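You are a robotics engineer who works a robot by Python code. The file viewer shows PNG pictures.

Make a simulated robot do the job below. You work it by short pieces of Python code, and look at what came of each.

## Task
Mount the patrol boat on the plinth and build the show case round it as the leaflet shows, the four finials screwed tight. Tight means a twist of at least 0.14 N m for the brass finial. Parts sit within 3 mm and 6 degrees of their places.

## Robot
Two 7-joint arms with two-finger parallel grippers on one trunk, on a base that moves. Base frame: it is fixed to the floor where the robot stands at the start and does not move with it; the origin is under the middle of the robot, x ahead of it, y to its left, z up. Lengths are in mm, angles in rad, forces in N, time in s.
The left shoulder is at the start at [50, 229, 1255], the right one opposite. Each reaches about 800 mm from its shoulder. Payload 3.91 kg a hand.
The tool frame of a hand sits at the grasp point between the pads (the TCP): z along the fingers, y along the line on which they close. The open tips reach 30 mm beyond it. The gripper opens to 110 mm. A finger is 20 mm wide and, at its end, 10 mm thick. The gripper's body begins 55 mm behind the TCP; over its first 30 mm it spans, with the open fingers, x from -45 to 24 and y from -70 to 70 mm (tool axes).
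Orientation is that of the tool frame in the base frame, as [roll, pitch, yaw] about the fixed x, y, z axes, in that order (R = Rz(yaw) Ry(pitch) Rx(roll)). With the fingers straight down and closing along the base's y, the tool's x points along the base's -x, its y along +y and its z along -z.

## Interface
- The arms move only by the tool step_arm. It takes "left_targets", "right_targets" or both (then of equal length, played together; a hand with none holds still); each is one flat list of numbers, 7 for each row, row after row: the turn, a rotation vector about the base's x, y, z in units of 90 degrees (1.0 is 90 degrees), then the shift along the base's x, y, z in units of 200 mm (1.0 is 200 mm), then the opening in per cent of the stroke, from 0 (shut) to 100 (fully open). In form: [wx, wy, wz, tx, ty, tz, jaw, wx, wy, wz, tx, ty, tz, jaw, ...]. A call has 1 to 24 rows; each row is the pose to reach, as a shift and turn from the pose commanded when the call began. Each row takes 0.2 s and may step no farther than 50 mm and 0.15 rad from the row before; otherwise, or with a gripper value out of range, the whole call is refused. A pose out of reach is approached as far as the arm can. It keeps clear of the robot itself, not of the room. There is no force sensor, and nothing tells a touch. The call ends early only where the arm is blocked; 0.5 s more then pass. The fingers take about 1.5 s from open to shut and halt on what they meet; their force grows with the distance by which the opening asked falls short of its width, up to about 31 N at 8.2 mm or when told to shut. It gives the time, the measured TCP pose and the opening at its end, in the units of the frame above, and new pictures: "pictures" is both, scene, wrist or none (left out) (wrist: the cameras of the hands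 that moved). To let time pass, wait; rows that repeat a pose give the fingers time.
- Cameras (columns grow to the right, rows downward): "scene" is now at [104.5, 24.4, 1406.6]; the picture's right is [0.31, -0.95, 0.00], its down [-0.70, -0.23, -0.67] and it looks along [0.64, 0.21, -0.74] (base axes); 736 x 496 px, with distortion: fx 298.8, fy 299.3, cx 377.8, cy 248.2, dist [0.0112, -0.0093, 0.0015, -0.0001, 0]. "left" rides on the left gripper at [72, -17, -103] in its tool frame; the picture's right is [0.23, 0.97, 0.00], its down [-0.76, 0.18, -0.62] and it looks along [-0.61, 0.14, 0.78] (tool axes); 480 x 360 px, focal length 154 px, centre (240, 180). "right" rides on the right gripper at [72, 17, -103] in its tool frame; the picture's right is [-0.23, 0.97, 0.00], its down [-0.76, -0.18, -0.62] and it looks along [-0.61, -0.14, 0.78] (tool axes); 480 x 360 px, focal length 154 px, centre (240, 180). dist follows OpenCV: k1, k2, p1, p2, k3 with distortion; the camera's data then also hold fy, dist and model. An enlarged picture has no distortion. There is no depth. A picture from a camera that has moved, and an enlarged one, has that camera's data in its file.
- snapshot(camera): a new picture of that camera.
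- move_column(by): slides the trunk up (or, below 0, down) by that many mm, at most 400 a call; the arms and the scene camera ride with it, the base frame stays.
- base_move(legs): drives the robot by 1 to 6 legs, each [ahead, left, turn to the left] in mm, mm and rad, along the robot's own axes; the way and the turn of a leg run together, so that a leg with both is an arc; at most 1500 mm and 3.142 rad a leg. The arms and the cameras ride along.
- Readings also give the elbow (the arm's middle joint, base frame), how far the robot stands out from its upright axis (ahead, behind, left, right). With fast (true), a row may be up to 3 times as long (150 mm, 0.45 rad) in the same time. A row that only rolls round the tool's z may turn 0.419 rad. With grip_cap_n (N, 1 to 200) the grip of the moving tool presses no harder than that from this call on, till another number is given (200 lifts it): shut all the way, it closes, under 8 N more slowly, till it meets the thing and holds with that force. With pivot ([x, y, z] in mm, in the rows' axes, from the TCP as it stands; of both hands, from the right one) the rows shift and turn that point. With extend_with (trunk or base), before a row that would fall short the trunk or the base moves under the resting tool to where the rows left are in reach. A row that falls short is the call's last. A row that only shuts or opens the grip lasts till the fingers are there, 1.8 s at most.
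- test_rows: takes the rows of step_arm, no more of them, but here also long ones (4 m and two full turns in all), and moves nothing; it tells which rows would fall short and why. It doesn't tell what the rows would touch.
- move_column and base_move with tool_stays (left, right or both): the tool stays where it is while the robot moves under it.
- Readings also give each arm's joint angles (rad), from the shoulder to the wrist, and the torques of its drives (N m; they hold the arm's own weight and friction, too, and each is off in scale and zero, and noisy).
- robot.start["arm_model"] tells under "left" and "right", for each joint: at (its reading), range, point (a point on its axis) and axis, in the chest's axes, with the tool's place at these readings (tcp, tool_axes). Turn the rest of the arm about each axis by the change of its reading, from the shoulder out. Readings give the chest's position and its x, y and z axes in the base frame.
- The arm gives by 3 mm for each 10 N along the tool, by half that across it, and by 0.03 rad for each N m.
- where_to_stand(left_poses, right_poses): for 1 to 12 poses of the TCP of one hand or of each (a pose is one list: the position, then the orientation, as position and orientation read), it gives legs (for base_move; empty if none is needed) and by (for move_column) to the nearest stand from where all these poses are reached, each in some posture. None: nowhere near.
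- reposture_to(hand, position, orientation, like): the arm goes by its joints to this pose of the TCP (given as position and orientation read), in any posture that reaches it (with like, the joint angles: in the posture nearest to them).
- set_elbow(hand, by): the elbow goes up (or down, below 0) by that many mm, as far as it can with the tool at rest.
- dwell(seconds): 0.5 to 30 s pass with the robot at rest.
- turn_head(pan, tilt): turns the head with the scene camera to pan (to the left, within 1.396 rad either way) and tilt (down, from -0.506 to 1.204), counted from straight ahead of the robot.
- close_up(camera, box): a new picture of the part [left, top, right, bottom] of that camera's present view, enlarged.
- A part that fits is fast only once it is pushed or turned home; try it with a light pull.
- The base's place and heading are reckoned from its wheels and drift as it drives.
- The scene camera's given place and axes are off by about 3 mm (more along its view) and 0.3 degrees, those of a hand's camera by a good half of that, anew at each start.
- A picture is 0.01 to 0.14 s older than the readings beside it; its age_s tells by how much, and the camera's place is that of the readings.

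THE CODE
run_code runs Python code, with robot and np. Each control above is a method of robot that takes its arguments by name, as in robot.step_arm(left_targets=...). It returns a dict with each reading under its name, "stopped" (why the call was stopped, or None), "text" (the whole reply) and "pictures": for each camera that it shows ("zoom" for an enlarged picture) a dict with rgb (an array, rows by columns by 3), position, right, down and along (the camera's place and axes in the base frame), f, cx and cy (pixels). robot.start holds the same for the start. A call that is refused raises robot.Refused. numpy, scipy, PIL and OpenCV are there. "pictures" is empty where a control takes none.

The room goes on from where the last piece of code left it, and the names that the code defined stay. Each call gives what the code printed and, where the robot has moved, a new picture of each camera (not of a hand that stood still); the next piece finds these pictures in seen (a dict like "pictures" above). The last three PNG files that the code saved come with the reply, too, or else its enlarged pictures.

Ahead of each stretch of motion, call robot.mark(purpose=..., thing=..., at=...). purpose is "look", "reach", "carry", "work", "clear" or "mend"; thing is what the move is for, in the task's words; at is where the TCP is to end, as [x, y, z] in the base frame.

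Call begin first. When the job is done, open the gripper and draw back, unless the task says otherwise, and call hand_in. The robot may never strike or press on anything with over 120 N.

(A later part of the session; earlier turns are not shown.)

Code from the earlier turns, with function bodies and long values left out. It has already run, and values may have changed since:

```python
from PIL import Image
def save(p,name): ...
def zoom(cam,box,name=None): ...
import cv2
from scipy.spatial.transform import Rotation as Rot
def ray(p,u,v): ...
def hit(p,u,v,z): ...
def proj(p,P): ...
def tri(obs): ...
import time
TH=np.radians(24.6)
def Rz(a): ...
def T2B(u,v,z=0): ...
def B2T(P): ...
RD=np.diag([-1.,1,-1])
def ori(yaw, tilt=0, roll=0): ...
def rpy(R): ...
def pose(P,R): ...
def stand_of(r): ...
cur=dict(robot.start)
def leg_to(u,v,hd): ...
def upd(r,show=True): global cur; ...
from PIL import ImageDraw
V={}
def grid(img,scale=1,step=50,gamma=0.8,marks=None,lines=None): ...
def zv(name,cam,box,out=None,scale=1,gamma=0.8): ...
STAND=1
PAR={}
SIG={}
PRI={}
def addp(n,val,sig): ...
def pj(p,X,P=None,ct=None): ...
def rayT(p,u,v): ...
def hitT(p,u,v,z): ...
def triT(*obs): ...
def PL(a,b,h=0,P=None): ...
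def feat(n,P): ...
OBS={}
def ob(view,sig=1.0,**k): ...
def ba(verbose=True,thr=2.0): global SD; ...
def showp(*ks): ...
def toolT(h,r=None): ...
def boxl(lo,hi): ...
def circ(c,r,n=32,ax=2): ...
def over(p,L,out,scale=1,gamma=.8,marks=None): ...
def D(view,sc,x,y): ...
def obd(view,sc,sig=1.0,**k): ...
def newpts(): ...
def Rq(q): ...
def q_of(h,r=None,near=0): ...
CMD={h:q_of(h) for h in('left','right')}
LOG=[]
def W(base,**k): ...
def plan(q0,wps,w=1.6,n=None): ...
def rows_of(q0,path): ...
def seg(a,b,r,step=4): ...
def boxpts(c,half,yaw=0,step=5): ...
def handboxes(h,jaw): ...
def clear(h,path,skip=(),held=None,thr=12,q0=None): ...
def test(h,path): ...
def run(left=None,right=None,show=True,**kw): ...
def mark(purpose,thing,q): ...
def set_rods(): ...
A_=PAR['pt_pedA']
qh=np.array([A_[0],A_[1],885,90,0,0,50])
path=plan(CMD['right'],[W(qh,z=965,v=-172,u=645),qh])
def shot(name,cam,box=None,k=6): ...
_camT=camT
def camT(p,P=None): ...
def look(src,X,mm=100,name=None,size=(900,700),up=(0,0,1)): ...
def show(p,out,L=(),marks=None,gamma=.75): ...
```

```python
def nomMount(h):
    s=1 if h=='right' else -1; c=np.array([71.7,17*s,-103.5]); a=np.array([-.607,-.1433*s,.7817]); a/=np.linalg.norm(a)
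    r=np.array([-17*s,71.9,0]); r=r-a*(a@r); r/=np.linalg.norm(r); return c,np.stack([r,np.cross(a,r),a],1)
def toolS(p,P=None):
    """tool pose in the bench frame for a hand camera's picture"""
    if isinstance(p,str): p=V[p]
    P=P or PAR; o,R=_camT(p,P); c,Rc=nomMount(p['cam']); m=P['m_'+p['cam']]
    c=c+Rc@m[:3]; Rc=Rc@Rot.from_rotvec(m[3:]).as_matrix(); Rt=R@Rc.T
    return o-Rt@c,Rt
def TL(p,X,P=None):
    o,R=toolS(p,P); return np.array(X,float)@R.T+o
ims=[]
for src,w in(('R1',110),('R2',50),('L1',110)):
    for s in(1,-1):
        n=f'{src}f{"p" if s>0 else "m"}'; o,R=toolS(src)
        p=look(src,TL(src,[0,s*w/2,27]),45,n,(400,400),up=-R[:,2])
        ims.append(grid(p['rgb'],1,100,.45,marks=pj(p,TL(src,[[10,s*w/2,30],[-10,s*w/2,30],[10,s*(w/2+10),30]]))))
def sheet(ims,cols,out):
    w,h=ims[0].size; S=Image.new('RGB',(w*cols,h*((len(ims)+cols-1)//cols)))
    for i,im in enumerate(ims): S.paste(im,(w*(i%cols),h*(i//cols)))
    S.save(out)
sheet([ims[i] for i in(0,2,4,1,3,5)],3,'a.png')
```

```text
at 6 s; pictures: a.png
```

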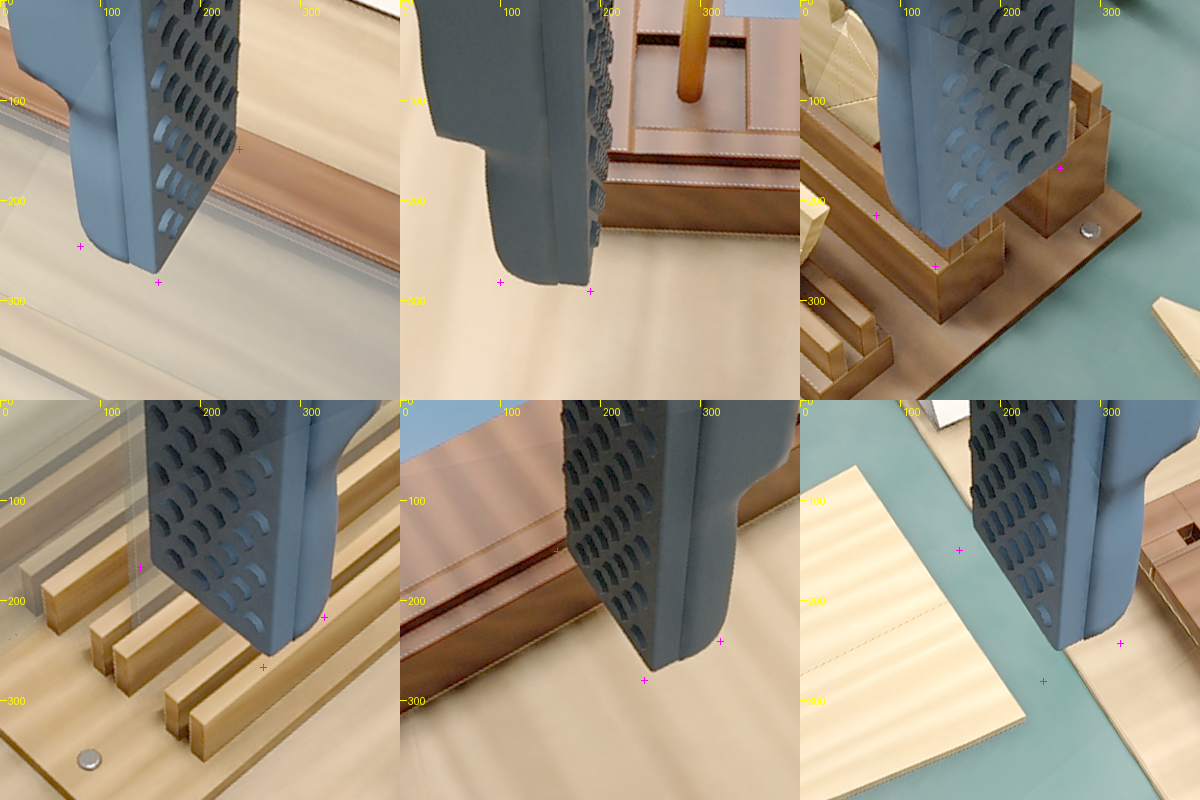

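```python
addp('fing',[9.7,.6,29.8],[.5,.4,.3])
_feat=feat
def feat(n,P,p=None):
    if n.startswith('tip'):
        sy=1 if n[3]=='p' else -1; sx=1 if n[4]=='n' else -1; f=P['fing']; w=P['w_%s_%s'%p['shot']][0]
        return TL(p,[sx*f[0],sy*(w/2+f[1]),f[2]],P)
    return _feat(n,P)
def ba(verbose=True,thr=2.5,only=None):
    for (vn,n) in OBS:
        p=V[vn]; addp('sh_%s_%s'%p['shot'],np.zeros(6),[.7,.7,.7,.002,.002,.002])
        if n.startswith('tip'): addp('w_%s_%s'%p['shot'],[p['cmd'][p['cam']][6]],.15)
    keys=[k for k in PAR if only is None or k in only]; sizes=[len(PAR[k]) for k in keys]; idx=np.cumsum([0]+sizes)
    x0=np.concatenate([PAR[k] for k in keys]); pr=np.concatenate([PRI[k] for k in keys]); sg=np.concatenate([SIG[k] for k in keys])
    byv={}
    for (vn,n),(uv,s) in OBS.items(): byv.setdefault(vn,[]).append((n,uv,s))
    class Spy(dict):
        def __getitem__(s,k): s.used.add(k); return dict.__getitem__(s,k)
    def rv(vn,P):
        l=byv[vn]; p=V[vn]; out=[]
        X=[feat(n,P,p) for n,_,_ in l]; ct=camT(p,P)
        for (n,uv,s),x in zip(l,X):
            q=pj(p,x,P,ct)
            if len(q)==1: out.append((q[0]-uv)/s)
            else:   # clicks on a line
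                d=q[1]-q[0]; d/=np.linalg.norm(d); e=np.atleast_2d(uv)-q[0]; out.append((e[:,0]*d[1]-e[:,1]*d[0])/s)
        return np.concatenate(out)
    dep={}
    for vn in byv:
        S=Spy(PAR);S.used=set();rv(vn,S);dep[vn]=[k for k in keys if k in S.used]
    use=[vn for vn in byv if dep[vn]]; ki={k:i for i,k in enumerate(keys)}
    def un(y):
        x=pr+y*sg; return {**PAR,**{k:x[idx[i]:idx[i+1]] for i,k in enumerate(keys)}}
    y=(x0-pr)/sg
    for it in range(12):
        P=un(y); H=np.eye(len(y)); g=y.copy()
        for vn in use:
            r=rv(vn,P); cols=[];J=[]
            for k in dep[vn]:
                for j in range(len(P[k])):
                    c=idx[ki[k]]+j; e=min(1e-3*sg[c],1e-3); x=P[k].copy(); x[j]+=e; J.append((rv(vn,{**P,k:x})-r)/e*sg[c]); cols.append(c)
            J=np.array(J).T; w=1/np.sqrt(1+(r/2.5)**2); H[np.ix_(cols,cols)]+=J.T@(J*w[:,None]); g[cols]+=J.T@(w*r)
        dy=-np.linalg.solve(H,g); y=y+dy
        if np.abs(dy).max()<3e-3: break
    PAR.update(un(y)); sd=np.sqrt(np.diag(np.linalg.inv(H)))*sg; SD.update({k:sd[idx[i]:idx[i+1]] for i,k in enumerate(keys)})
    if verbose:
        for vn in use:
            for n,uv,s in byv[vn]:
                q=pj(V[vn],feat(n,PAR,V[vn]))
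                if len(q)==1: e=q[0]-uv; m=np.linalg.norm(e)
                else: d=q[1]-q[0]; d/=np.linalg.norm(d); e=np.atleast_2d(uv)-q[0]; e=e[:,0]*d[1]-e[:,1]*d[0]; m=np.abs(e).mean(); e=e.mean()
                if m/s>thr: print('res',vn,n,e)
def newpts():
    for n in {n for _,n in OBS}:
        if n.startswith('tip') or n.startswith('ln'): continue
        try: feat(n,PAR)
        except (KeyError,IndexError):
            l=[(vn,*uv) for (vn,m),(uv,s) in OBS.items() if m==n]
            addp('pt_'+n,triT(*l)[0] if len(l)>1 else hitT(*l[0],780),100)
ob('R1fp',2,tippn=(157,274),tippf=(235,150)); ob('R1fm',2,tipmn=(272,257),tipmf=(151,160))
ob('R2fp',2,tippn=(188,286)); ob('R2fm',2,tipmn=(253,271),tipmf=(168,160))
ob('L1fp',2,tippn=(146,249),tippf=(266,158)); ob('L1fm',2,tipmn=(259,251),tipmf=(174,125))
ob('R2b',2,pedA=(346,332)); ob('R2a',1,pedB=(330,603),fin1=(551,625),bow=(701,384))
ob('R2c',1.5,blueNR=(234,362),pinNR=(307,204),cornFR=(905,294),cbotFR=(890,346),lidNRb=(936,213))
ob('S2a',1,rodFR=(363,737),fin3=(164,273),fin4=(454,197))
ob('zb',1.5,fin3=(222,48),fin4=(373,62))
del OBS[('R2c','lidNRb')],OBS[('R2c','cbotFR')]
newpts(); t0=time.time(); ba(); print(time.time()-t0); showp()
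```

```text
res s1a cornNL [-0.14 -2.58]
res R2fm tipmf [  1.04 -10.67]
res R2c cornFR [-0.18 -8.36]
3.1094725131988525
m_scene [-0.2511 -0.1702 -0.1748  0.0037  0.0014 -0.0074] +- [1.24  1.343 1.415 0.002 0.002 0.001]
m_left [ 1.9205 -1.6059  4.1043 -0.0011 -0.0003 -0.0007] +- [0.39  0.411 0.667 0.002 0.002 0.001]
m_right [ 0.0538 -1.0517 -0.588  -0.0005 -0.0007  0.0005] +- [0.347 0.375 0.728 0.002 0.002 0.001]
st0 [ 0.8363  0.1105 -0.0007] +- [0.952 0.85  0.002]
st1 [-0.  0.  0.] +- [0.001 0.001 0.   ]
pl [663.6822  37.6619   0.0676 781.9163] +- [0.579 0.583 0.002 1.098]
dH [ 75.0142 165.5611] +- [0.307 0.456]
dB [ 49.7131 130.7996] +- [0.21 0.35]
dR [ 55.9812 146.1708 121.2204] +- [0.223 0.391 0.553]
dP [12.3931 47.959   6.2487] +- [0.28  0.214 0.432]
dY [-25.8556 104.1135] +- [0.294 0.342]
sh_scene_0.0 [-0.2103 -0.052   0.0216 -0.0004  0.0002 -0.0003] +- [0.481 0.489 0.468 0.001 0.001 0.001]
sh_left_0.0 [ 0.212   0.0531  0.3875 -0.0004 -0.0006  0.0005] +- [0.481 0.489 0.451 0.001 0.001 0.001]
sh_scene_2.3 [ 0.1144  0.1124 -0.0306  0.0002 -0.0004  0.0004] +- [0.473 0.471 0.461 0.001 0.001 0.001]
sh_right_2.3 [-0.317  -0.3365 -0.3214  0.0005  0.0006 -0.0009] +- [0.449 0.439 0.45  0.001 0.001 0.001]
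pt_fin2 [ 661.0256 -323.2886  777.889 ] +- [0.708 0.998 1.397]
pt_fin1 [ 644.4851 -257.1975  777.6237] +- [0.625 0.727 1.236]
pt_pedB [ 589.1409 -239.4391  785.9694] +- [0.664 0.698 1.2  ]
pt_plNL [ 595.9363 -276.5337  779.0515] +- [28.493 50.906 81.227]
pt_pedA [ 633.6199 -180.4377  786.4507] +- [0.586 0.599 1.091]
pt_bow [ 704.9492 -202.5669  781.0694] +- [0.611 0.635 1.174]
pt_plNR [ 595.3199 -342.2746  776.0738] +- [0.741 1.001 1.383]
pt_plFR [ 605.0838 -342.7662  775.9169] +- [0.736 1.009 1.393]
pt_plFL [ 607.1549 -279.2595  775.7532] +- [0.688 0.85  1.311]
fing [ 9.4855  0.5839 29.712 ] +- [0.09  0.207 0.294]
pt_fin3 [1131.7777 -262.884   781.9361] +- [7.234 3.428 5.63 ]
pt_fin4 [1085.5376 -419.3846  783.5226] +- [6.528 4.516 5.303]
w_right_2.3 [109.9944] +- [0.145]
sh_right_6.1 [ 0.2894  0.3833 -0.1369  0.0011 -0.0027  0.0012] +- [0.563 0.618 0.562 0.002 0.002 0.002]
w_right_6.1 [49.9569] +- [0.142]
sh_left_2.3 [-0.  0.  0. -0. -0. -0.] +- [0.7   0.7   0.7   0.002 0.002 0.002]
w_left_2.3 [110.0475] +- [0.147]
sh_scene_6.1 [ 0.1006  0.0568  0.0279  0.0004 -0.      0.0004] +- [0.65  0.639 0.676 0.002 0.001 0.002]
at 6 s; pictures: none, as the robot has not moved
```

```python
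def onaxis(view,c,x,y,rpx=0):
    p=V[view]; o,d=rayT(p,x,y); t=((np.array(c[:2])-o[:2])@d[:2])/(d[:2]@d[:2]); X=o+t*d
    return X[2].round(2),round(rpx*t/p['f'],2),round(float(np.linalg.norm(X[:2]-c[:2])),2)
A_=PAR['pt_pedA']
print(onaxis('R2b',A_,346,355,70),onaxis('R2b',A_,346,400,96),onaxis('R2b',A_,347,514-93*.95,93))
print('plinth bottom',onaxis('R2c',feat('cornFR',PAR),890,346),onaxis('R2c',feat('cornFR',PAR),905,294))
def pedm(c,z0): return [circ([c[0],c[1],z0],10),circ([c[0],c[1],z0+10],10),circ([c[0],c[1],z0+22],7),circ([c[0],c[1],z0+28],1.4)]
ims=[]
for src in('R2','R1','S1'):
    p=look(src,A_-[0,0,12],50,size=(400,400)); ims.append(grid(p['rgb'],1,100,.8,lines=[pj(p,l) for l in pedm(A_,758.3)]))
sheet(ims,3,'a.png')
```

```text
(np.float64(780.02), np.float64(6.88), 0.03) (np.float64(766.07), np.float64(10.0), 0.06) (np.float64(757.34), np.float64(10.03), 0.18)
plinth bottom (np.float64(763.07), np.float64(0.0), 1.43) (np.float64(779.63), np.float64(0.0), 0.58)
at 6 s; pictures: a.png
```

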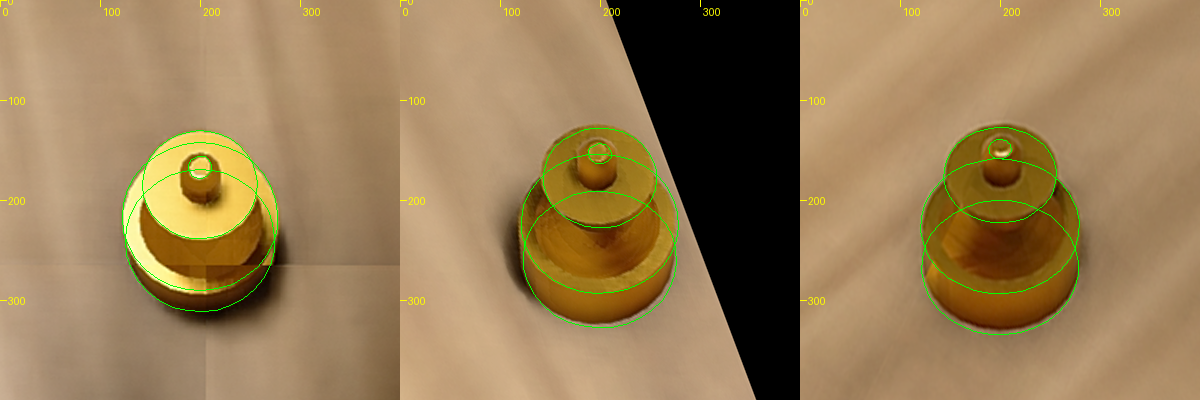

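```python
ZT=758.8
def qS(src):
    o,R=toolS(src); y,p,x=Rot.from_matrix(R@RD.T).as_euler('ZYX',degrees=True); c=V[src]['cmd'][V[src]['cam']]
    return np.array([*o,(y-c[3]+180)%360-180+c[3],-p,x,c[6]])
def sync(src):
    h=V[src]['cam']; q=qS(src); print('sync',h,'seen',q,'minus cmd',(q-CMD[h])[:6]); CMD[h]=q
sync('R2')
qg=np.array([A_[0],A_[1],ZT+31.7,90,0,0,36])
mark('reach','first pedestal',qg)
path=plan(CMD['right'],[(W(qg,dz=20),35),(qg,15)])
run(right=np.vstack([path,W(qg,jaw=0)]))
shot('R3','right')
show(look('R3',A_-[0,0,12],150,'R3a',(1000,800)),'a.png',L=pedm(A_,ZT),marks=[feat(n,PAR) for n in('blueNR','cornNR','cornFR')])
```

```text
sync right seen [ 634.18 -179.81  883.77   90.46   -0.17   -0.08   50.  ] minus cmd [ 0.39 -0.21 -1.23  0.46 -0.17 -0.08]
right t 8.3 at [ 631.73 -182.11  792.3    89.74    0.11   -0.26   18.3 ] err [-1.89 -1.67  1.8  -0.26  0.11 -0.26] 
   q [0.513, 0.937, -1.129, 1.777, 0.897, -1.25, -0.754] tq [8.66, 6.76, 4.02, 3.53, -0.18, -0.03, -0.21] elbow [ 426.83 -375.02 1084.9 ] chest z 1254.4
R3 shot 19.5 s 921.1 1440.0 1080.0
at 8 s; pictures: scene, right, a.png
```

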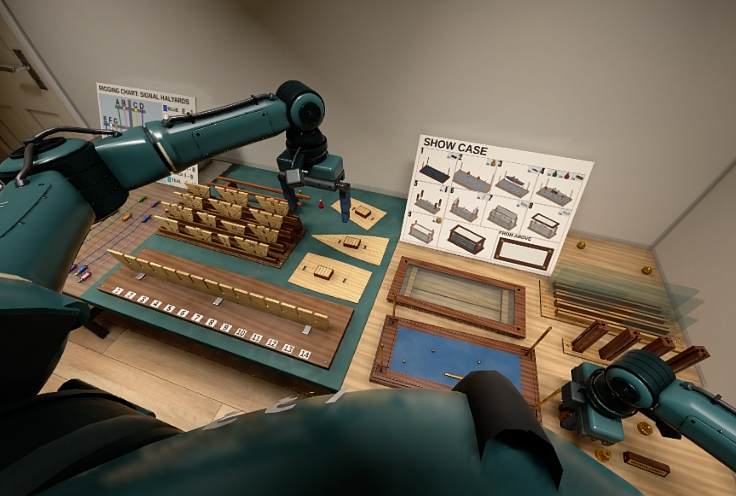

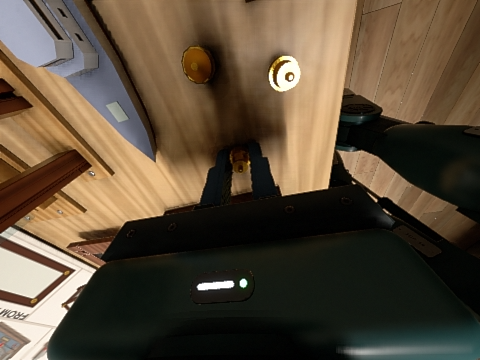

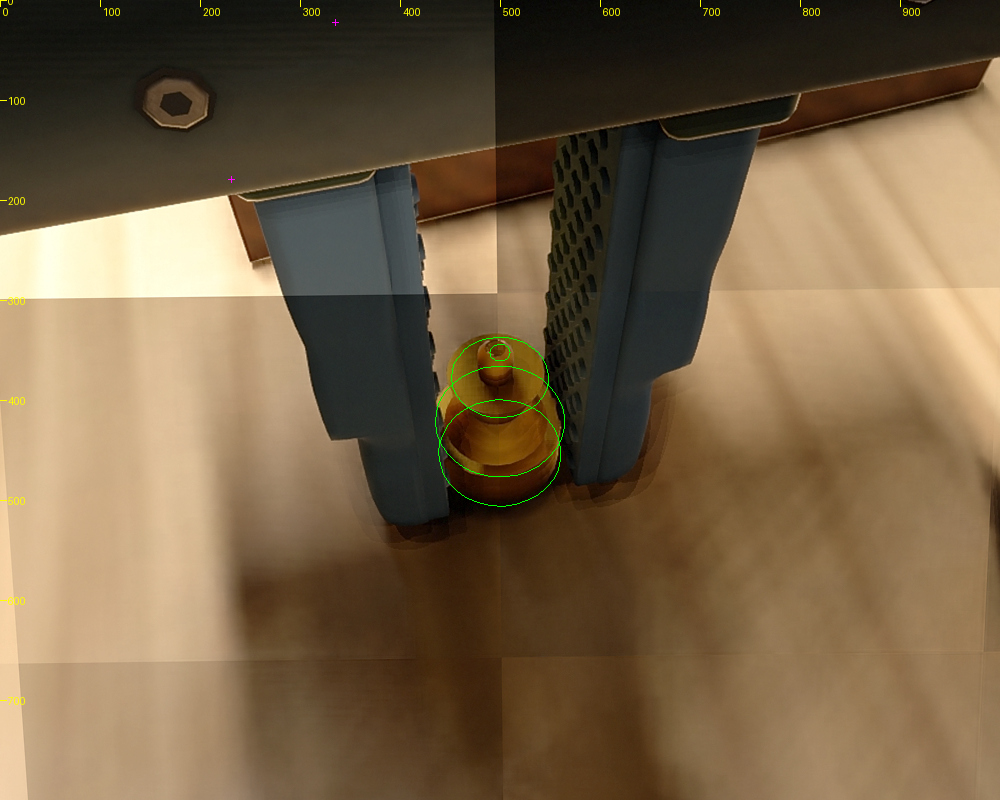

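```python
def picks(src,names,mm=24,px=300,cols=4,out='a.png',gamma=.7,X=None):
    ims=[]
    for i,n in enumerate(names):
        x=feat(n,PAR,V[src]) if X is None else X[i]
        up=(0,0,1); o,_=camT(V[src]); a=(x-o)/np.linalg.norm(x-o)
        p=look(src,x,mm,f'{src}_{n}',(px,px)); g=p['rgb'].astype(float); g=np.clip(g*min(4,230/max(np.percentile(g,99),1)),0,255)
        im=grid(g,1,50,gamma); d=ImageDraw.Draw(im); d.text((px-70,px-14),n,fill=(255,255,255)); d.ellipse([px/2-1,px/2-1,px/2+1,px/2+1],fill=(255,0,255)); d.rectangle([0,0,px-1,px-1],outline=(255,255,255)); ims.append(im)
    sheet(ims,min(cols,len(ims)),out); global PK; PK=(src,list(names),px,cols)
def click(sig=2,pk=None,**k):
    """clicks in the sheet's own pixels"""
    src,names,px,cols=pk or PK
    for n,(x,y) in k.items():
        i=names.index(n); OBS[(f'{src}_{n}',n)]=(np.array([x-px*(i%cols),y-px*(i//cols)],float),sig)
addp('w_right_%s'%cur['time_s'],[18.3],1.0)
picks('R3',['pedB','fin1','bow','pedA','tippn','tipmn'],cols=3)
```

```text
at 8 s; pictures: a.png
```

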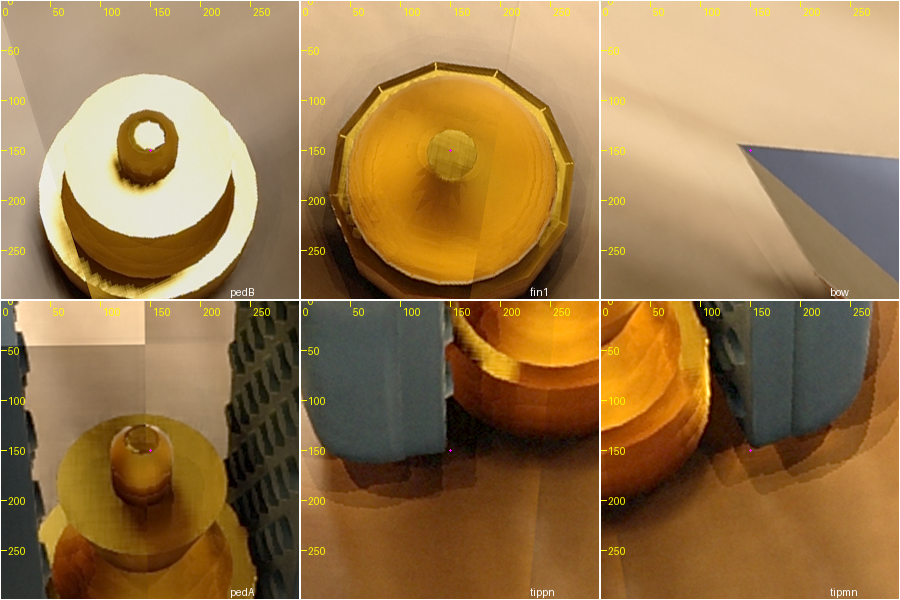

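```python
click(2.5,pedB=(149,135),fin1=(451,155),bow=(738,144),tippn=(445,452),tipmn=(752,447))
del OBS[('R2fm','tipmf')]
ba(); showp('m_right','pl','pt_pedA','pt_pedB','pt_fin1','fing','w_right_8.3','sh_right_8.3','sh_right_6.1')
print(qS('R3'),qS('R3')-CMD['right'])
def inhand(src,X): o,R=toolS(src); return (np.array(X)-o)@R
z=(PAR['pt_pedA'][2]+PAR['pt_pedB'][2])/2
X=hitT('R3_pedA',142,139,z); print(X,inhand('R3',X))
```

```text
res s1a cornNL [-0.12 -2.64]
res R2c cornFR [-0.12 -8.42]
m_right [ 0.0468 -1.0395 -0.7852  0.     -0.0008  0.0007] +- [0.323 0.367 0.693 0.002 0.002 0.001]
pl [663.38    37.585    0.0674 782.5072] +- [0.52  0.551 0.002 0.926]
pt_pedA [ 633.297  -180.3848  787.0469] +- [0.481 0.498 0.931]
pt_pedB [ 588.7757 -239.2544  786.7574] +- [0.53  0.537 0.984]
pt_fin1 [ 644.2027 -257.2815  778.0495] +- [0.508 0.551 1.034]
fing [ 9.5652  0.712  29.7223] +- [0.089 0.202 0.294]
w_right_8.3 [18.6947] +- [0.412]
sh_right_8.3 [ 0.3741  0.1613 -0.5888  0.     -0.0002 -0.0005] +- [0.475 0.508 0.53  0.002 0.002 0.002]
sh_right_6.1 [-0.0136  0.504   0.2019  0.0014 -0.0023  0.0014] +- [0.502 0.512 0.512 0.002 0.002 0.001]
[ 633.24 -182.3   792.47   89.94    0.06   -0.27    0.  ] [-0.38 -1.87  1.97 -0.06  0.06 -0.27  0.  ]
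[ 633.55 -180.06  786.9 ] [-2.23 -0.28  5.57]
at 8 s; pictures: none, as the robot has not moved
```

```python
ZT=759.3; set_rods()
def PLyaw(): return np.degrees(PAR['pl'][2])
def tcp_for(X,off,yaw,tilt=0,roll=0,jaw=0):
    q=np.array([0,0,0,yaw,tilt,roll,jaw],float); q[:3]=np.array(X)-Rq(q)@np.array(off); return q
offA=np.array([-2.23,-.1,33.2])
CMD['right'][:3]+=np.array([-.3,-.8,1.0]); CMD['right'][3:6]+=np.array([-.1,.05,-.1])
tgt=PL(PAR['dP'][0],PAR['dP'][1],0)
qp=tcp_for(tgt,offA,PLyaw())
q0=CMD['right']
path=plan(q0,[(W(q0,dz=25),25),W(q0,z=878,u=672,v=-160,yaw=70),W(qp,z=878,v=10,yaw=20),W(qp,dz=40),(W(qp,dz=12),20)])
clear('right',path,skip=['pedA'],held=([-13,-10,5],[9,10,34]),thr=20)
mark('carry','first pedestal',qp)
run(right=path)
shot('R4','right')
show(look('R4',tgt,260,'R4a',(1100,700)),'a.png',marks=[feat(n,PAR) for n in('pinML','pinMR','pinNL','pinNR','blueNL','blueNR','blueFL')])
```

```text
clearance right 16 rows {('rodNR', 'body'): (1.4, 3.5), ('rodNR', 'body2'): (16.7, 2.25), ('plinth', 'held'): (7.7, 16.0), ('plinth', 'f1'): (11.7, 16.0), ('plinth', 'f2'): (11.7, 16.0)}
right t 11.9 at [669.5   86.56 827.7    3.51  -0.     0.26  18.3 ] err [-0.78  0.35 -0.01 -0.35 -0.    0.26] 
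   q [0.595, 0.145, -1.058, 1.487, 0.585, -1.667, 0.96] tq [12.06, -1.45, 3.5, 5.75, -0.19, -0.06, -0.22] elbow [ 504.01 -164.88 1005.7 ] chest z 1252.9
R4 shot 15.7 s 921.1 1440.0 1080.0
at 12 s; pictures: scene, right, a.png
```

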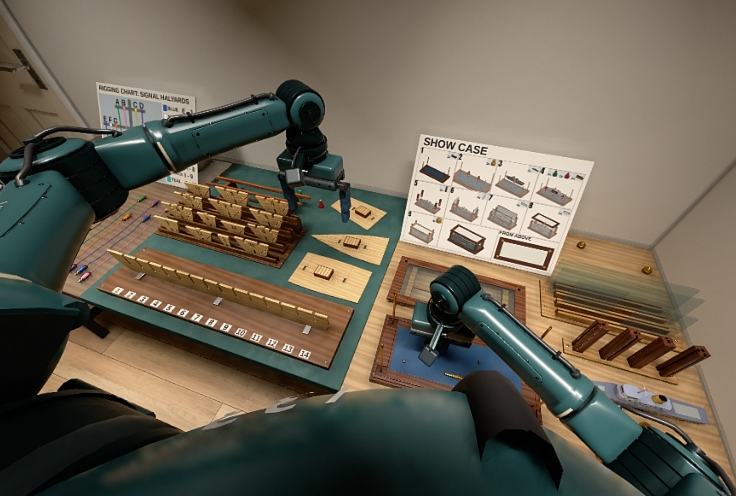

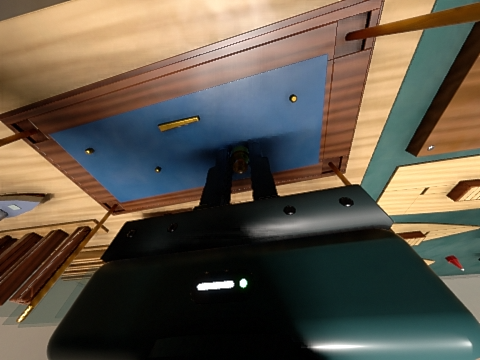

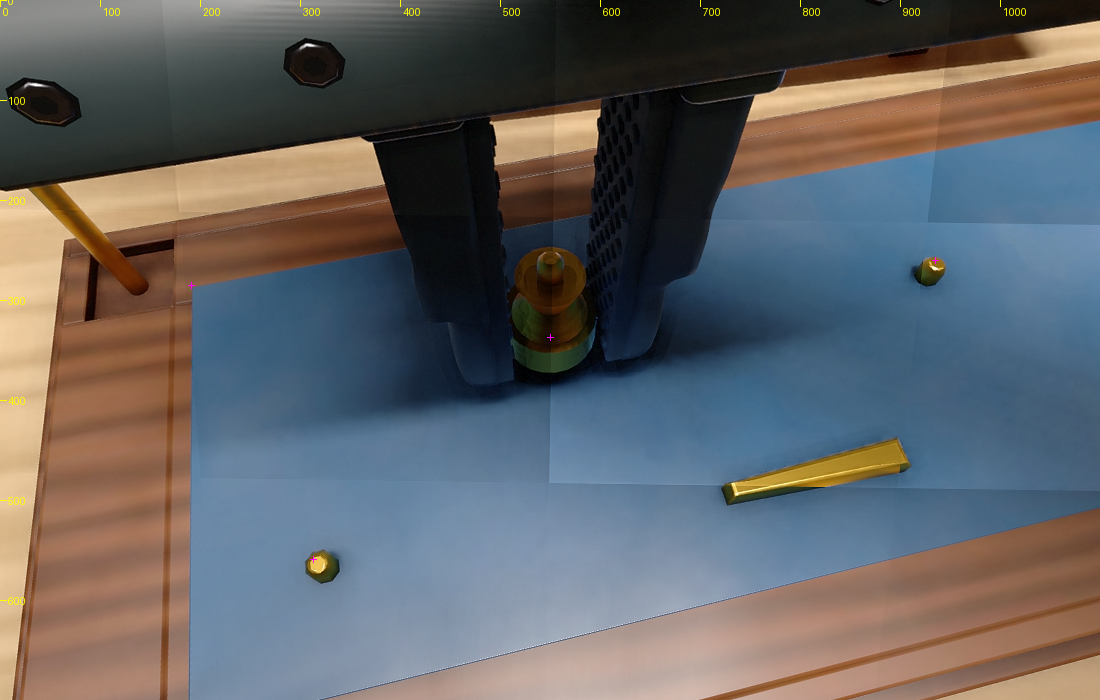

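```python
def handboxes(h,jaw):
    s=1 if h=='right' else -1; j=max(jaw,0)/2; yb=max(54,j+15)
    return dict(f1=([-10,j,-55],[10,j+10,30]),f2=([-10,-j-10,-55],[10,-j,30]),f1b=([-11,j,-55],[11,j+15,8]),f2b=([-11,-j-15,-55],[11,-j,8]),body=([-25,-yb,-85],[24,yb,-55]),motor=([-46,-24,-115],[0,24,-55]),body2=([-28,-55,-112],[28,55,-85]),wrist=([-40,-40,-230],[40,40,-112]),cam=([28,s*17-22,-130],[95,s*17+22,-86]))
_clear=clear
def clear(h,path,skip=(),held=None,thr=15,q0=None,need=None):
    import io,contextlib,re
    f=io.StringIO()
    with contextlib.redirect_stdout(f): _clear(h,path,skip,held,thr,q0)
    s=f.getvalue(); print(s,end=''); b=eval(s[s.index('{'):]); m=min([v[0] for v in b.values()]+[99])
    if need is not None and m<need: raise RuntimeError('too near')
    return m
addp('w_right_%s'%cur['time_s'],[18.6],.4)
picks('R4',['pinMR','pinNL','pinNR','blueNL','blueNR','blueFL','blueFR','cornFL','cornNL','cornNR','tippn','tipmn'])
```

```text
at 12 s; pictures: a.png
```

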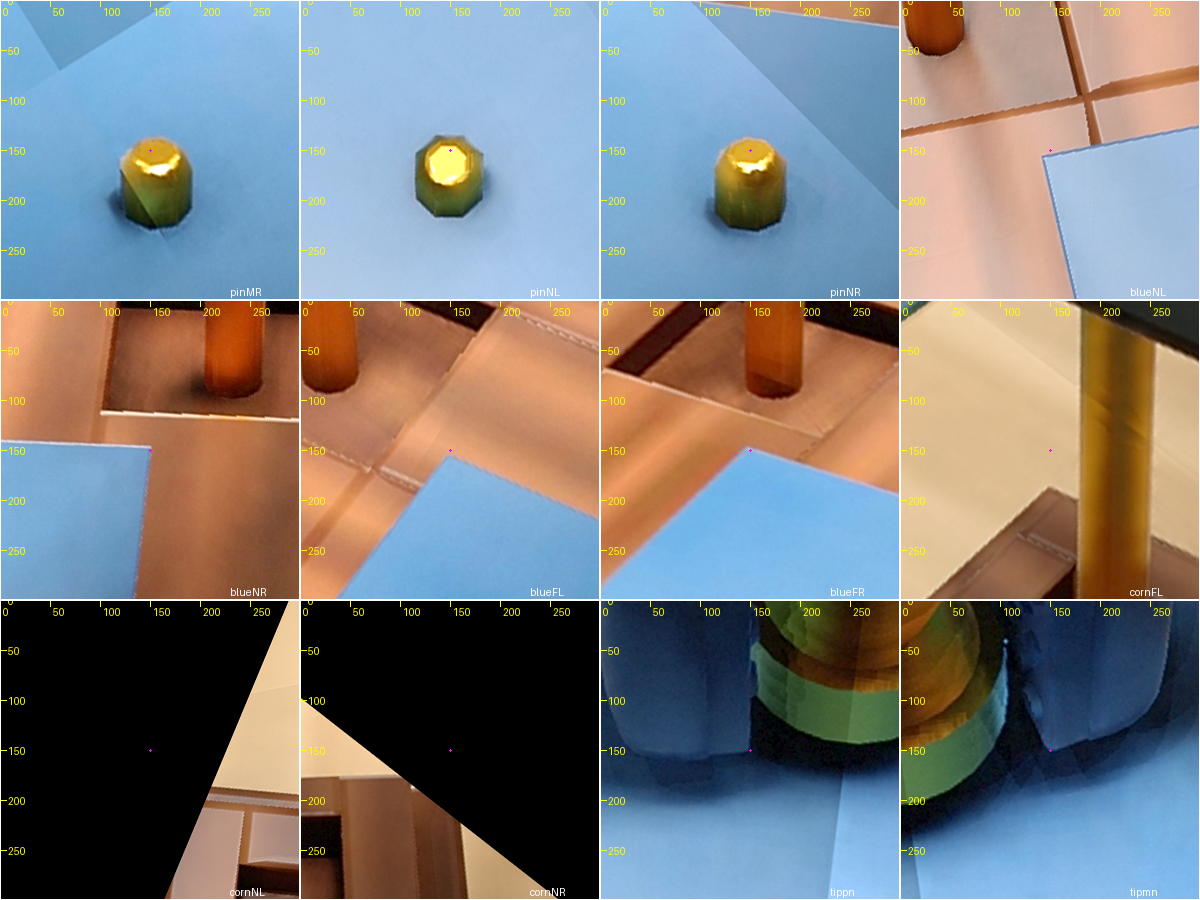

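```python
addp('hC',[-2],4)
_feat0=_feat
def _feat(n,P):
    X=_feat0(n,P)
    return X+[0,0,P['hC'][0]] if n.startswith('corn') else X
click(2,pinMR=(156,152),pinNL=(447,162),pinNR=(749,152),blueNL=(1043,157),blueNR=(151,447),blueFL=(449,456),blueFR=(747,446),cornFL=(1049,487),tippn=(750,751),tipmn=(1051,749))
ba(); showp('m_right','pl','dH','hC','dB','dR','dP','dY','pt_pedA','pt_pedB','sh_right_11.9')
print(qS('R4'),qS('R4')-CMD['right'])
def heldview(src,L,X,mm=50,out='a.png',px=700,gamma=.55):
    o,R=toolS(src); p=look(src,TL(src,X),mm,'hv',(px,px),up=-R[:,2]); show(p,out,[l@R.T+o for l in L],gamma=gamma)
def pedt(off): return [circ(np.array(off)-[0,0,h],r) for h,r in((0,10),(8.5,10),(21.5,7),(27.6,1.3))]
X=hitT('R3_pedA',142,139,(PAR['pt_pedA'][2]+PAR['pt_pedB'][2])/2); print(X,inhand('R3',X))
heldview('R4',pedt(inhand('R3',X)+[0,0,27.6]),[0,0,20],45)
```

```text
res zs cornNL [-0.31  7.69]
m_right [-0.0177 -0.8421 -0.8167  0.0013 -0.0004  0.0016] +- [0.251 0.324 0.609 0.002 0.002 0.001]
pl [663.1734  37.4644   0.0687 782.8778] +- [0.434 0.424 0.002 0.773]
dH [ 75.4485 165.6971] +- [0.241 0.333]
hC [-3.7006] +- [0.326]
dB [ 49.8248 130.7628] +- [0.125 0.263]
dR [ 55.9827 146.1739 120.4857] +- [0.198 0.312 0.475]
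dP [12.1789 48.0476  5.6819] +- [0.177 0.177 0.238]
dY [-25.9393 104.0838] +- [0.149 0.245]
pt_pedA [ 633.0643 -180.4994  786.8913] +- [0.446 0.456 0.815]
pt_pedB [ 588.5414 -239.3097  786.8816] +- [0.496 0.506 0.863]
sh_right_11.9 [-0.0226  0.2203  0.4539  0.0001  0.0001 -0.001 ] +- [0.473 0.479 0.448 0.001 0.002 0.001]
[669.68  86.51 826.97   3.68   0.02   0.38   0.  ] [-0.6   0.31 -0.74 -0.18  0.02  0.38  0.  ]
[ 633.31 -180.22  786.89] [-2.14 -0.27  5.39]
at 12 s; pictures: a.png
```

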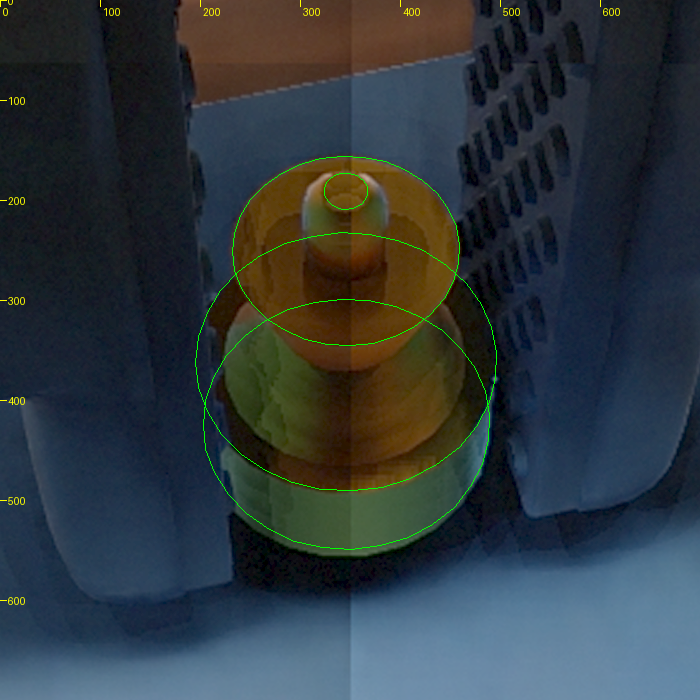

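```python
ZT=758.6; offA=np.array([-2.14,-.27,33.7]); sync('R4')
tgt=PL(PAR['dP'][0],PAR['dP'][1],0); qp=tcp_for(tgt,offA,PLyaw()); print(qp,qp-CMD['right'])
mark('work','first pedestal onto its peg',qp)
run(right=[W(qp,dz=8),W(qp,dz=6),W(qp,dz=3),W(qp,dz=0),W(qp,dz=-2),W(qp,dz=-3.5)])
shot('R5','right')
addp('w_right_%s'%cur['time_s'],[18.6],.4)
heldview('R5',pedt(offA),[0,0,20],45,'b.png')
picks('R5',['pinMR','pinNL','pinNR','blueNL','blueNR','blueFL','blueFR'],px=240,mm=20)
```

```text
sync right seen [669.68  86.51 826.97   3.68   0.02   0.38   0.  ] minus cmd [-0.6   0.31 -0.74 -0.18  0.02  0.38]
[669.87  86.36 816.58   3.94   0.     0.     0.  ] [  0.19  -0.15 -10.39   0.26  -0.02  -0.38   0.  ]
right t 13.3 at [671.45  86.98 816.3    4.02   0.34  -0.21  18.3 ] err [ 1.58  0.63  3.22  0.09  0.34 -0.21] 
   q [0.59, 0.138, -1.07, 1.45, 0.571, -1.637, 0.944] tq [9.45, -1.47, 2.71, 3.66, -0.15, 0.02, -0.23] elbow [ 501.74 -159.99 1001.5 ] chest z 1253.0
R5 shot 18.8 s 921.1 1440.0 1080.0
at 13 s; pictures: scene, right, b.png, a.png
```

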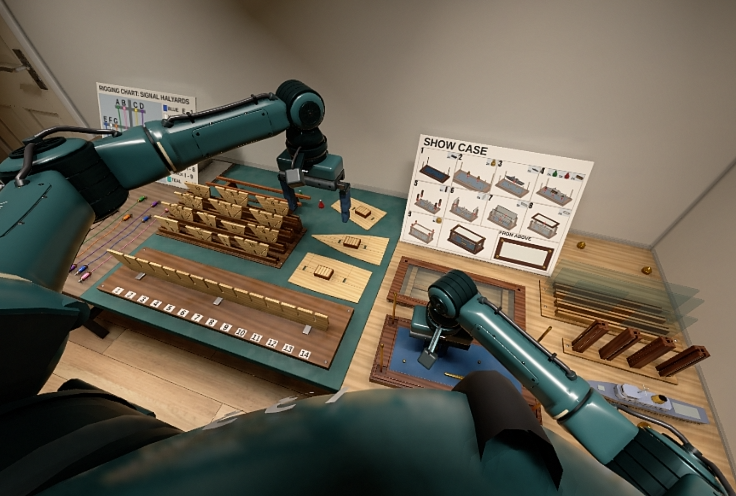

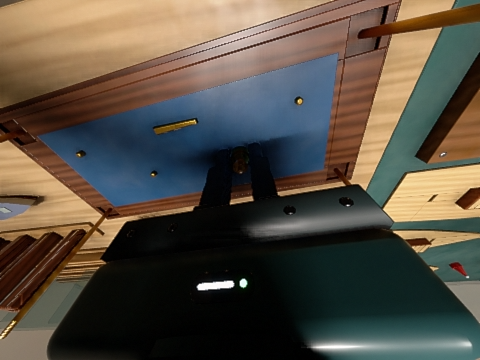

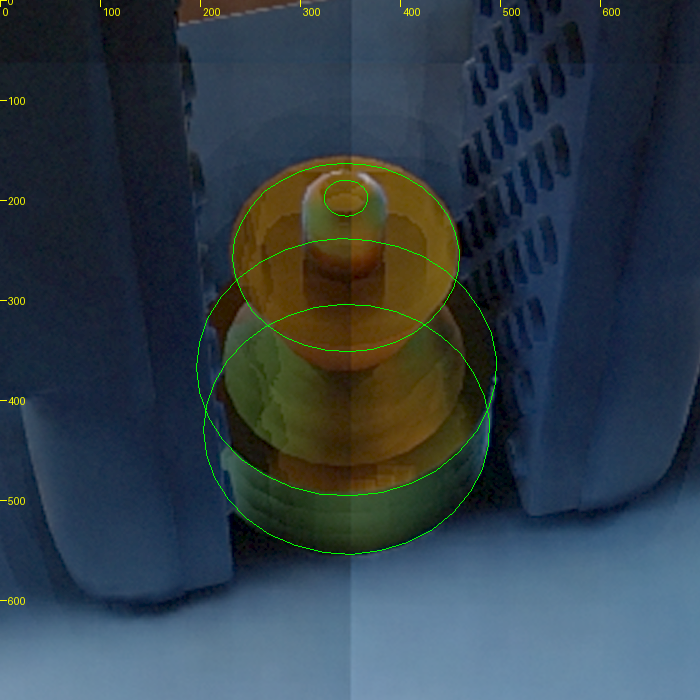

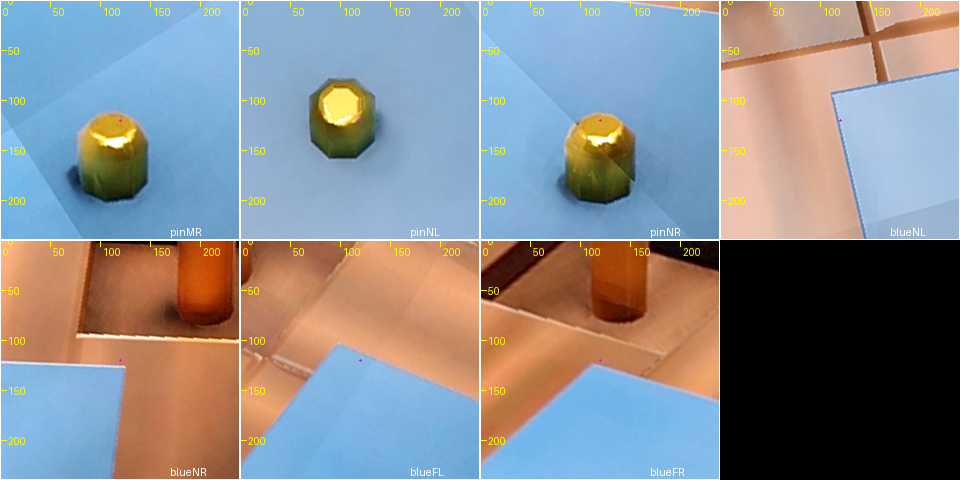

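```python
from scipy.ndimage import map_coordinates
_feat1=_feat
def _feat(n,P):
    if n.startswith('lnb'):
        a,b={'N':('NL','NR'),'F':('FL','FR'),'L':('NL','FL'),'R':('NR','FR')}[n[3]]
        return np.array([_feat1('blue'+a,P),_feat1('blue'+b,P)])
    return _feat1(n,P)
def samp(p,X):
    uv=pj(p,X); return np.stack([map_coordinates(p['rgb'][:,:,c],[uv[:,1],uv[:,0]],order=1,output=float) for c in range(3)],1),uv
def blue_edges(src,rng=3.0,sig=2.0):
    p=V[src]; o,R=camT(p); cnt={}
    for k,nv in dict(N=(-1,0),F=(1,0),L=(0,1),R=(0,-1)).items():
        A,B=_feat('lnb'+k,PAR); n=PL(*nv)-PL(0,0); pts=[]
        for t in np.linspace(.03,.97,40 if k in'NF' else 20):
            X=A+(B-A)*t
            if (X-o)@R[:,2]<30: continue
            s=np.linspace(-rng,rng,61); al=(B-A)/np.linalg.norm(B-A)
            c=np.mean([samp(p,X+al*e+s[:,None]*n)[0] for e in(-.6,-.3,0,.3,.6)],0); uv=pj(p,X+s[:,None]*n)
            if c.sum(1).min()<40: continue
            b=(c[:,2]-c[:,0])/c.sum(1); i_,o_=b[:6].mean(),b[-6:].mean()
            if i_<.04 or o_>-.03 or b[:6].std()>.02: continue
            m=(i_+o_)/2; j=np.where((b[:-1]>m)&(b[1:]<=m))[0]
            if len(j)!=1: continue
            j=j[0]; f=(b[j]-m)/(b[j]-b[j+1]); pts.append(uv[j]*(1-f)+uv[j+1]*f)
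        if len(pts)>=4:
            pts=np.array(pts); keep=np.ones(len(pts),bool)
            for _ in range(4):
                c=pts[keep].mean(0); nn=np.linalg.svd(pts[keep]-c)[2][1]; e=np.abs((pts-c)@nn); keep=e<max(.8,2.5*np.median(e))
            OBS[(src,'lnb'+k)]=(pts[keep],sig); cnt[k]=int(keep.sum())
    print(src,'blue edges',cnt)
def loc(src,extra=()):
    ba(only=['sh_%s_%s'%V[src]['shot'],*extra]); k='sh_%s_%s'%V[src]['shot']; print('shot corr',PAR[k][:3],PAR[k][3:]*1000,'sd',SD[k][:3])
click(2,pinMR=(112,127),pinNL=(342,103),pinNR=(600,127),blueNL=(831,93),blueNR=(125,367),blueFL=(338,343),blueFR=(593,364))
for s in('R1','R2','R4','R5','S1','L1'): blue_edges(s,sig=2 if s[0]=='R' else 1.5)
ba(); showp('m_right','pl','dB','dR','dP','dY')
q=qS('R5'); print(q,q-CMD['right']); print('foot at',TL('R5',offA)-PL(*PAR['dP'][:2]))
```

```text
R1 blue edges {'F': 36, 'R': 16}
R2 blue edges {'N': 8, 'R': 15}
R4 blue edges {'N': 40, 'F': 30, 'L': 20, 'R': 20}
R5 blue edges {'N': 40, 'F': 29, 'L': 10, 'R': 20}
S1 blue edges {'N': 20, 'F': 40, 'L': 20, 'R': 16}
L1 blue edges {}
res zs cornNL [-0.35  7.54]
res s1a blueNL [-2.72  0.24]
m_right [ 0.0039 -0.8806 -0.6638  0.0012 -0.0004  0.0011] +- [0.209 0.288 0.598 0.001 0.001 0.001]
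pl [663.2251  37.8278   0.0688 782.9028] +- [0.392 0.35  0.001 0.698]
dB [ 50.074  131.1772] +- [0.092 0.225]
dR [ 55.9502 146.2089 120.5028] +- [0.19  0.292 0.438]
dP [12.0807 48.0914  5.8115] +- [0.131 0.159 0.161]
dY [-26.0388 104.2064] +- [0.104 0.213]
[670.1   86.58 815.89   4.16   0.26  -0.16   0.  ] [ 0.23  0.22  2.81  0.22  0.26 -0.16  0.  ]
foot at [ 0.44 -0.25 -0.7 ]
at 13 s; pictures: none, as the robot has not moved
```

```python
print('table far right',hitT('S2a',400,128,ZT),'right edge',hitT('S2a',520,210,ZT),hitT('S2a',1035,568,ZT),hitT('S2a',1098,610,ZT))
# wall corner: vertical line seen from both stands
def az(view,x,y): o,d=rayT(V[view],x,y); return o[:2],d[:2]/np.linalg.norm(d[:2])
o1,d1=az('S2a',394,60); o0,d0=az('zb',384,12)
t=np.linalg.solve(np.stack([d1,-d0],1),o0-o1); print('wall corner',o1+t[0]*d1)
print('from S2 only at u=1190',o1+d1*(1190-o1[0])/d1[0])
AM=robot.start['arm_model']
def fk(h,q,allp=False):
    m=AM[h]; R=np.eye(3); t=np.zeros(3); pts=[];axs=[]
    for i in range(7):
        p=R@np.array(m['point'][i])+t; a=R@np.array(m['axis'][i]); a/=np.linalg.norm(a); pts.append(p);axs.append(a)
        Q=Rot.from_rotvec(a*(q[i]-m['at'][i])).as_matrix(); R=Q@R; t=Q@(t-p)+p
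    P=R@np.array(m['tcp'])+t; Rt=R@np.array(m['tool_axes']).T
    return (P,Rt,np.array(pts),np.array(axs)) if allp else (P,Rt)
for h,t,c,m,q,tq in LOG:
    P,Rt,pts,axs=fk(h,q,True); print(t,q,P,pts[3],pts[5])
print(np.linalg.norm(pts[3]-pts[1]),np.linalg.norm(pts[5]-pts[3]))
show(look('R1',[600,-470,600],700,'tmp',(900,700)),'a.png',L=[np.array([[540,-459,ZT],[1180,-459,ZT]]),np.array([[300,-470,0],[1180,-470,0]])])
```

```text
table far right [1189.14 -459.15  758.6 ] right edge [1079.04 -460.35  758.6 ] [ 710.83 -461.28  758.6 ] [ 675.66 -462.25  758.6 ]
wall corner [1199.46 -465.04]
from S2 only at u=1190 [1190.   -458.35]
6.1 [0.627, 1.04, -1.059, 2.0, 1.035, -1.449, -0.702] [ 362.7  -271.58 -370.12] [ 158.89 -487.52 -133.49] [ 362.69 -271.49 -180.12]
8.3 [0.513, 0.937, -1.129, 1.777, 0.897, -1.25, -0.754] [ 360.88 -274.45 -463.27] [ 154.77 -468.08 -168.44] [ 359.95 -274.98 -273.27]
11.9 [0.595, 0.145, -1.058, 1.487, 0.585, -1.667, 0.96] [ 398.37   -5.61 -426.68] [ 231.54 -256.53 -250.59] [ 398.24   -6.75 -236.69]
13.3 [0.59, 0.138, -1.07, 1.45, 0.571, -1.637, 0.944] [ 399.47   -5.72 -438.52] [ 230.22 -254.25 -251.77] [ 398.73   -5.32 -248.52]
310.6563291961672 300.6208359405183
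at 13 s; pictures: a.png
```

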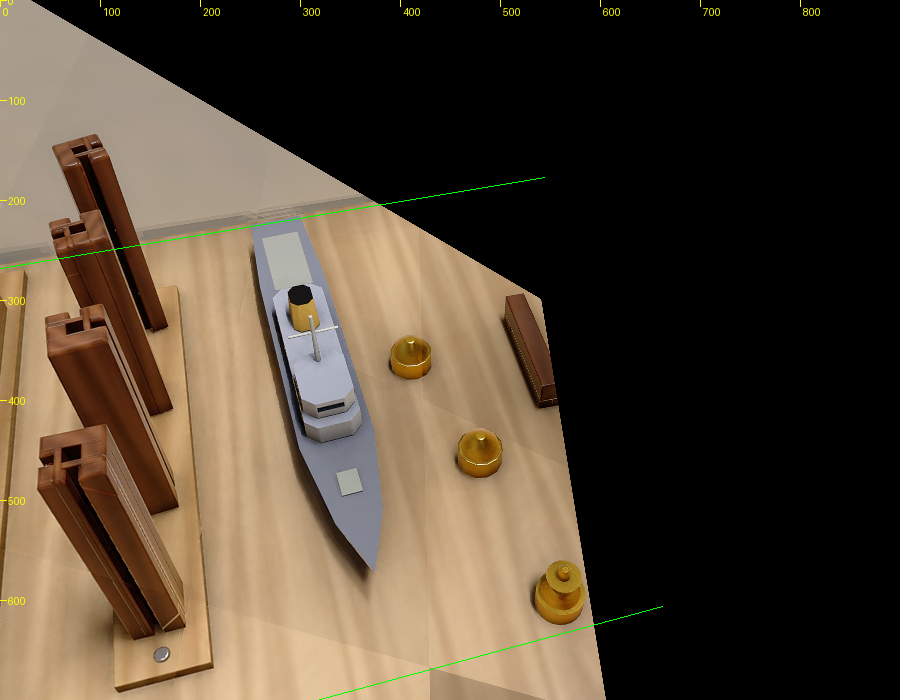

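```python
def chestT(r=None):
    r=r or cur; s=PAR['st%d'%STAND]; c=np.array([650,50,0.])
    return Rz(s[2])@(B2T(r['chest position'])-c)+c+[s[0],s[1],0], Rz(s[2]-TH+r['robot x, y, heading'][2])
def swivel(h,q):
    P,R,pts,ax=fk(h,q,True); S,E,Wr=pts[1],pts[3],pts[5]; a=(Wr-S)/np.linalg.norm(Wr-S); dn=np.array([0,0,-1.]); dn-=a*(a@dn); dn/=np.linalg.norm(dn); sd=np.cross(a,dn)*(1 if h=='left' else -1)
    e=E-S; return np.degrees(np.arctan2(e@sd,e@dn))
def dik(h,q,Pd,Rd,wts=None,iters=8):
    q=np.array(q,float); rg=np.array(AM[h]['range']); Wt=np.ones(7) if wts is None else np.array(wts,float)
    for _ in range(iters):
        P,R,pts,ax=fk(h,q,True); e=np.r_[(Pd-P)/1000,Rot.from_matrix(Rd@R.T).as_rotvec()*.2]
        if np.abs(e).max()<2e-5: break
        J=np.vstack([np.cross(ax,(P-pts)/1000).T,ax.T*.2]); w=Wt.copy()
        for _2 in range(3):
            dq=w*(J.T@np.linalg.solve((J*w)@J.T+1e-6*np.eye(6),e)); bad=((q+dq<rg[:,0])&(q<=rg[:,0]+1e-3))|((q+dq>rg[:,1])&(q>=rg[:,1]-1e-3))
            if not bad.any(): break
            w[bad]=1e-6
        dq*=min(1,.3/np.abs(dq).max()); q=np.clip(q+dq,rg[:,0],rg[:,1])
    P,R=fk(h,q); return q,np.linalg.norm(Pd-P)+200*Rot.from_matrix(Rd@R.T).magnitude()
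def simarm(h,path,q=None,q0=None,chest=None,verbose=True):
    oc,Rc=chest or chestT(); q=np.array(cur[h+'_joint angles'] if q is None else q,float); prev=CMD[h] if q0 is None else q0; E=[];worst=0;Q=[]
    for x in path:
        for t in(.5,1):
            y=prev+(x-prev)*t; q,e=dik(h,q,Rc.T@(y[:3]-oc),Rc.T@Rq(y)); worst=max(worst,e)
        prev=x; E.append(Rc@fk(h,q,True)[2][3]+oc); Q.append(q)
    E=np.array(E)
    if verbose: print('sim',h,'end q',q,'swivel',round(swivel(h,q)),'elbow end',E[-1],'min v',E[:,1].min().round(),'min z',E[:,2].min().round(),'miss',round(worst,1))
    return q,E
print('swivels',swivel('right',AM['right']['at']),swivel('left',AM['left']['at']),[round(swivel('right',l[4])) for l in LOG])
qs=np.array([792.22,-53.54,983.9,0,0,0,110.]); q=AM['right']['at']
for l in LOG:
    q,_=simarm('right',plan(qs,[l[2]]),q=q,q0=qs); qs=l[2]; print('   real',l[4])
```

```text
swivels 33.84382331819065 81.34381403174939 [79, 81, 39, 39]
sim right end q [ 0.39  0.94 -0.75  2.    0.94 -1.6  -0.79] swivel 68 elbow end [ 409.04 -379.2  1079.43] min v -379.0 min z 1044.0 miss 0.0
   real [0.627, 1.04, -1.059, 2.0, 1.035, -1.449, -0.702]
sim right end q [ 0.31  0.84 -0.83  1.77  0.8  -1.38 -0.87] swivel 68 elbow end [ 400.96 -357.84 1049.59] min v -378.0 min z 1050.0 miss 0.0
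   real [0.513, 0.937, -1.129, 1.777, 0.897, -1.25, -0.754]
sim right end q [ 0.4  -0.02 -0.76  1.48  0.27 -1.78  0.71] swivel 17 elbow end [ 454.65 -118.49  973.25] min v -353.0 min z 971.0 miss 0.0
   real [0.595, 0.145, -1.058, 1.487, 0.585, -1.667, 0.96]
sim right end q [ 0.39 -0.02 -0.76  1.45  0.26 -1.74  0.7 ] swivel 17 elbow end [ 452.11 -118.56  972.05] min v -119.0 min z 972.0 miss 0.0
   real [0.59, 0.138, -1.07, 1.45, 0.571, -1.637, 0.944]
at 13 s; pictures: none, as the robot has not moved
```

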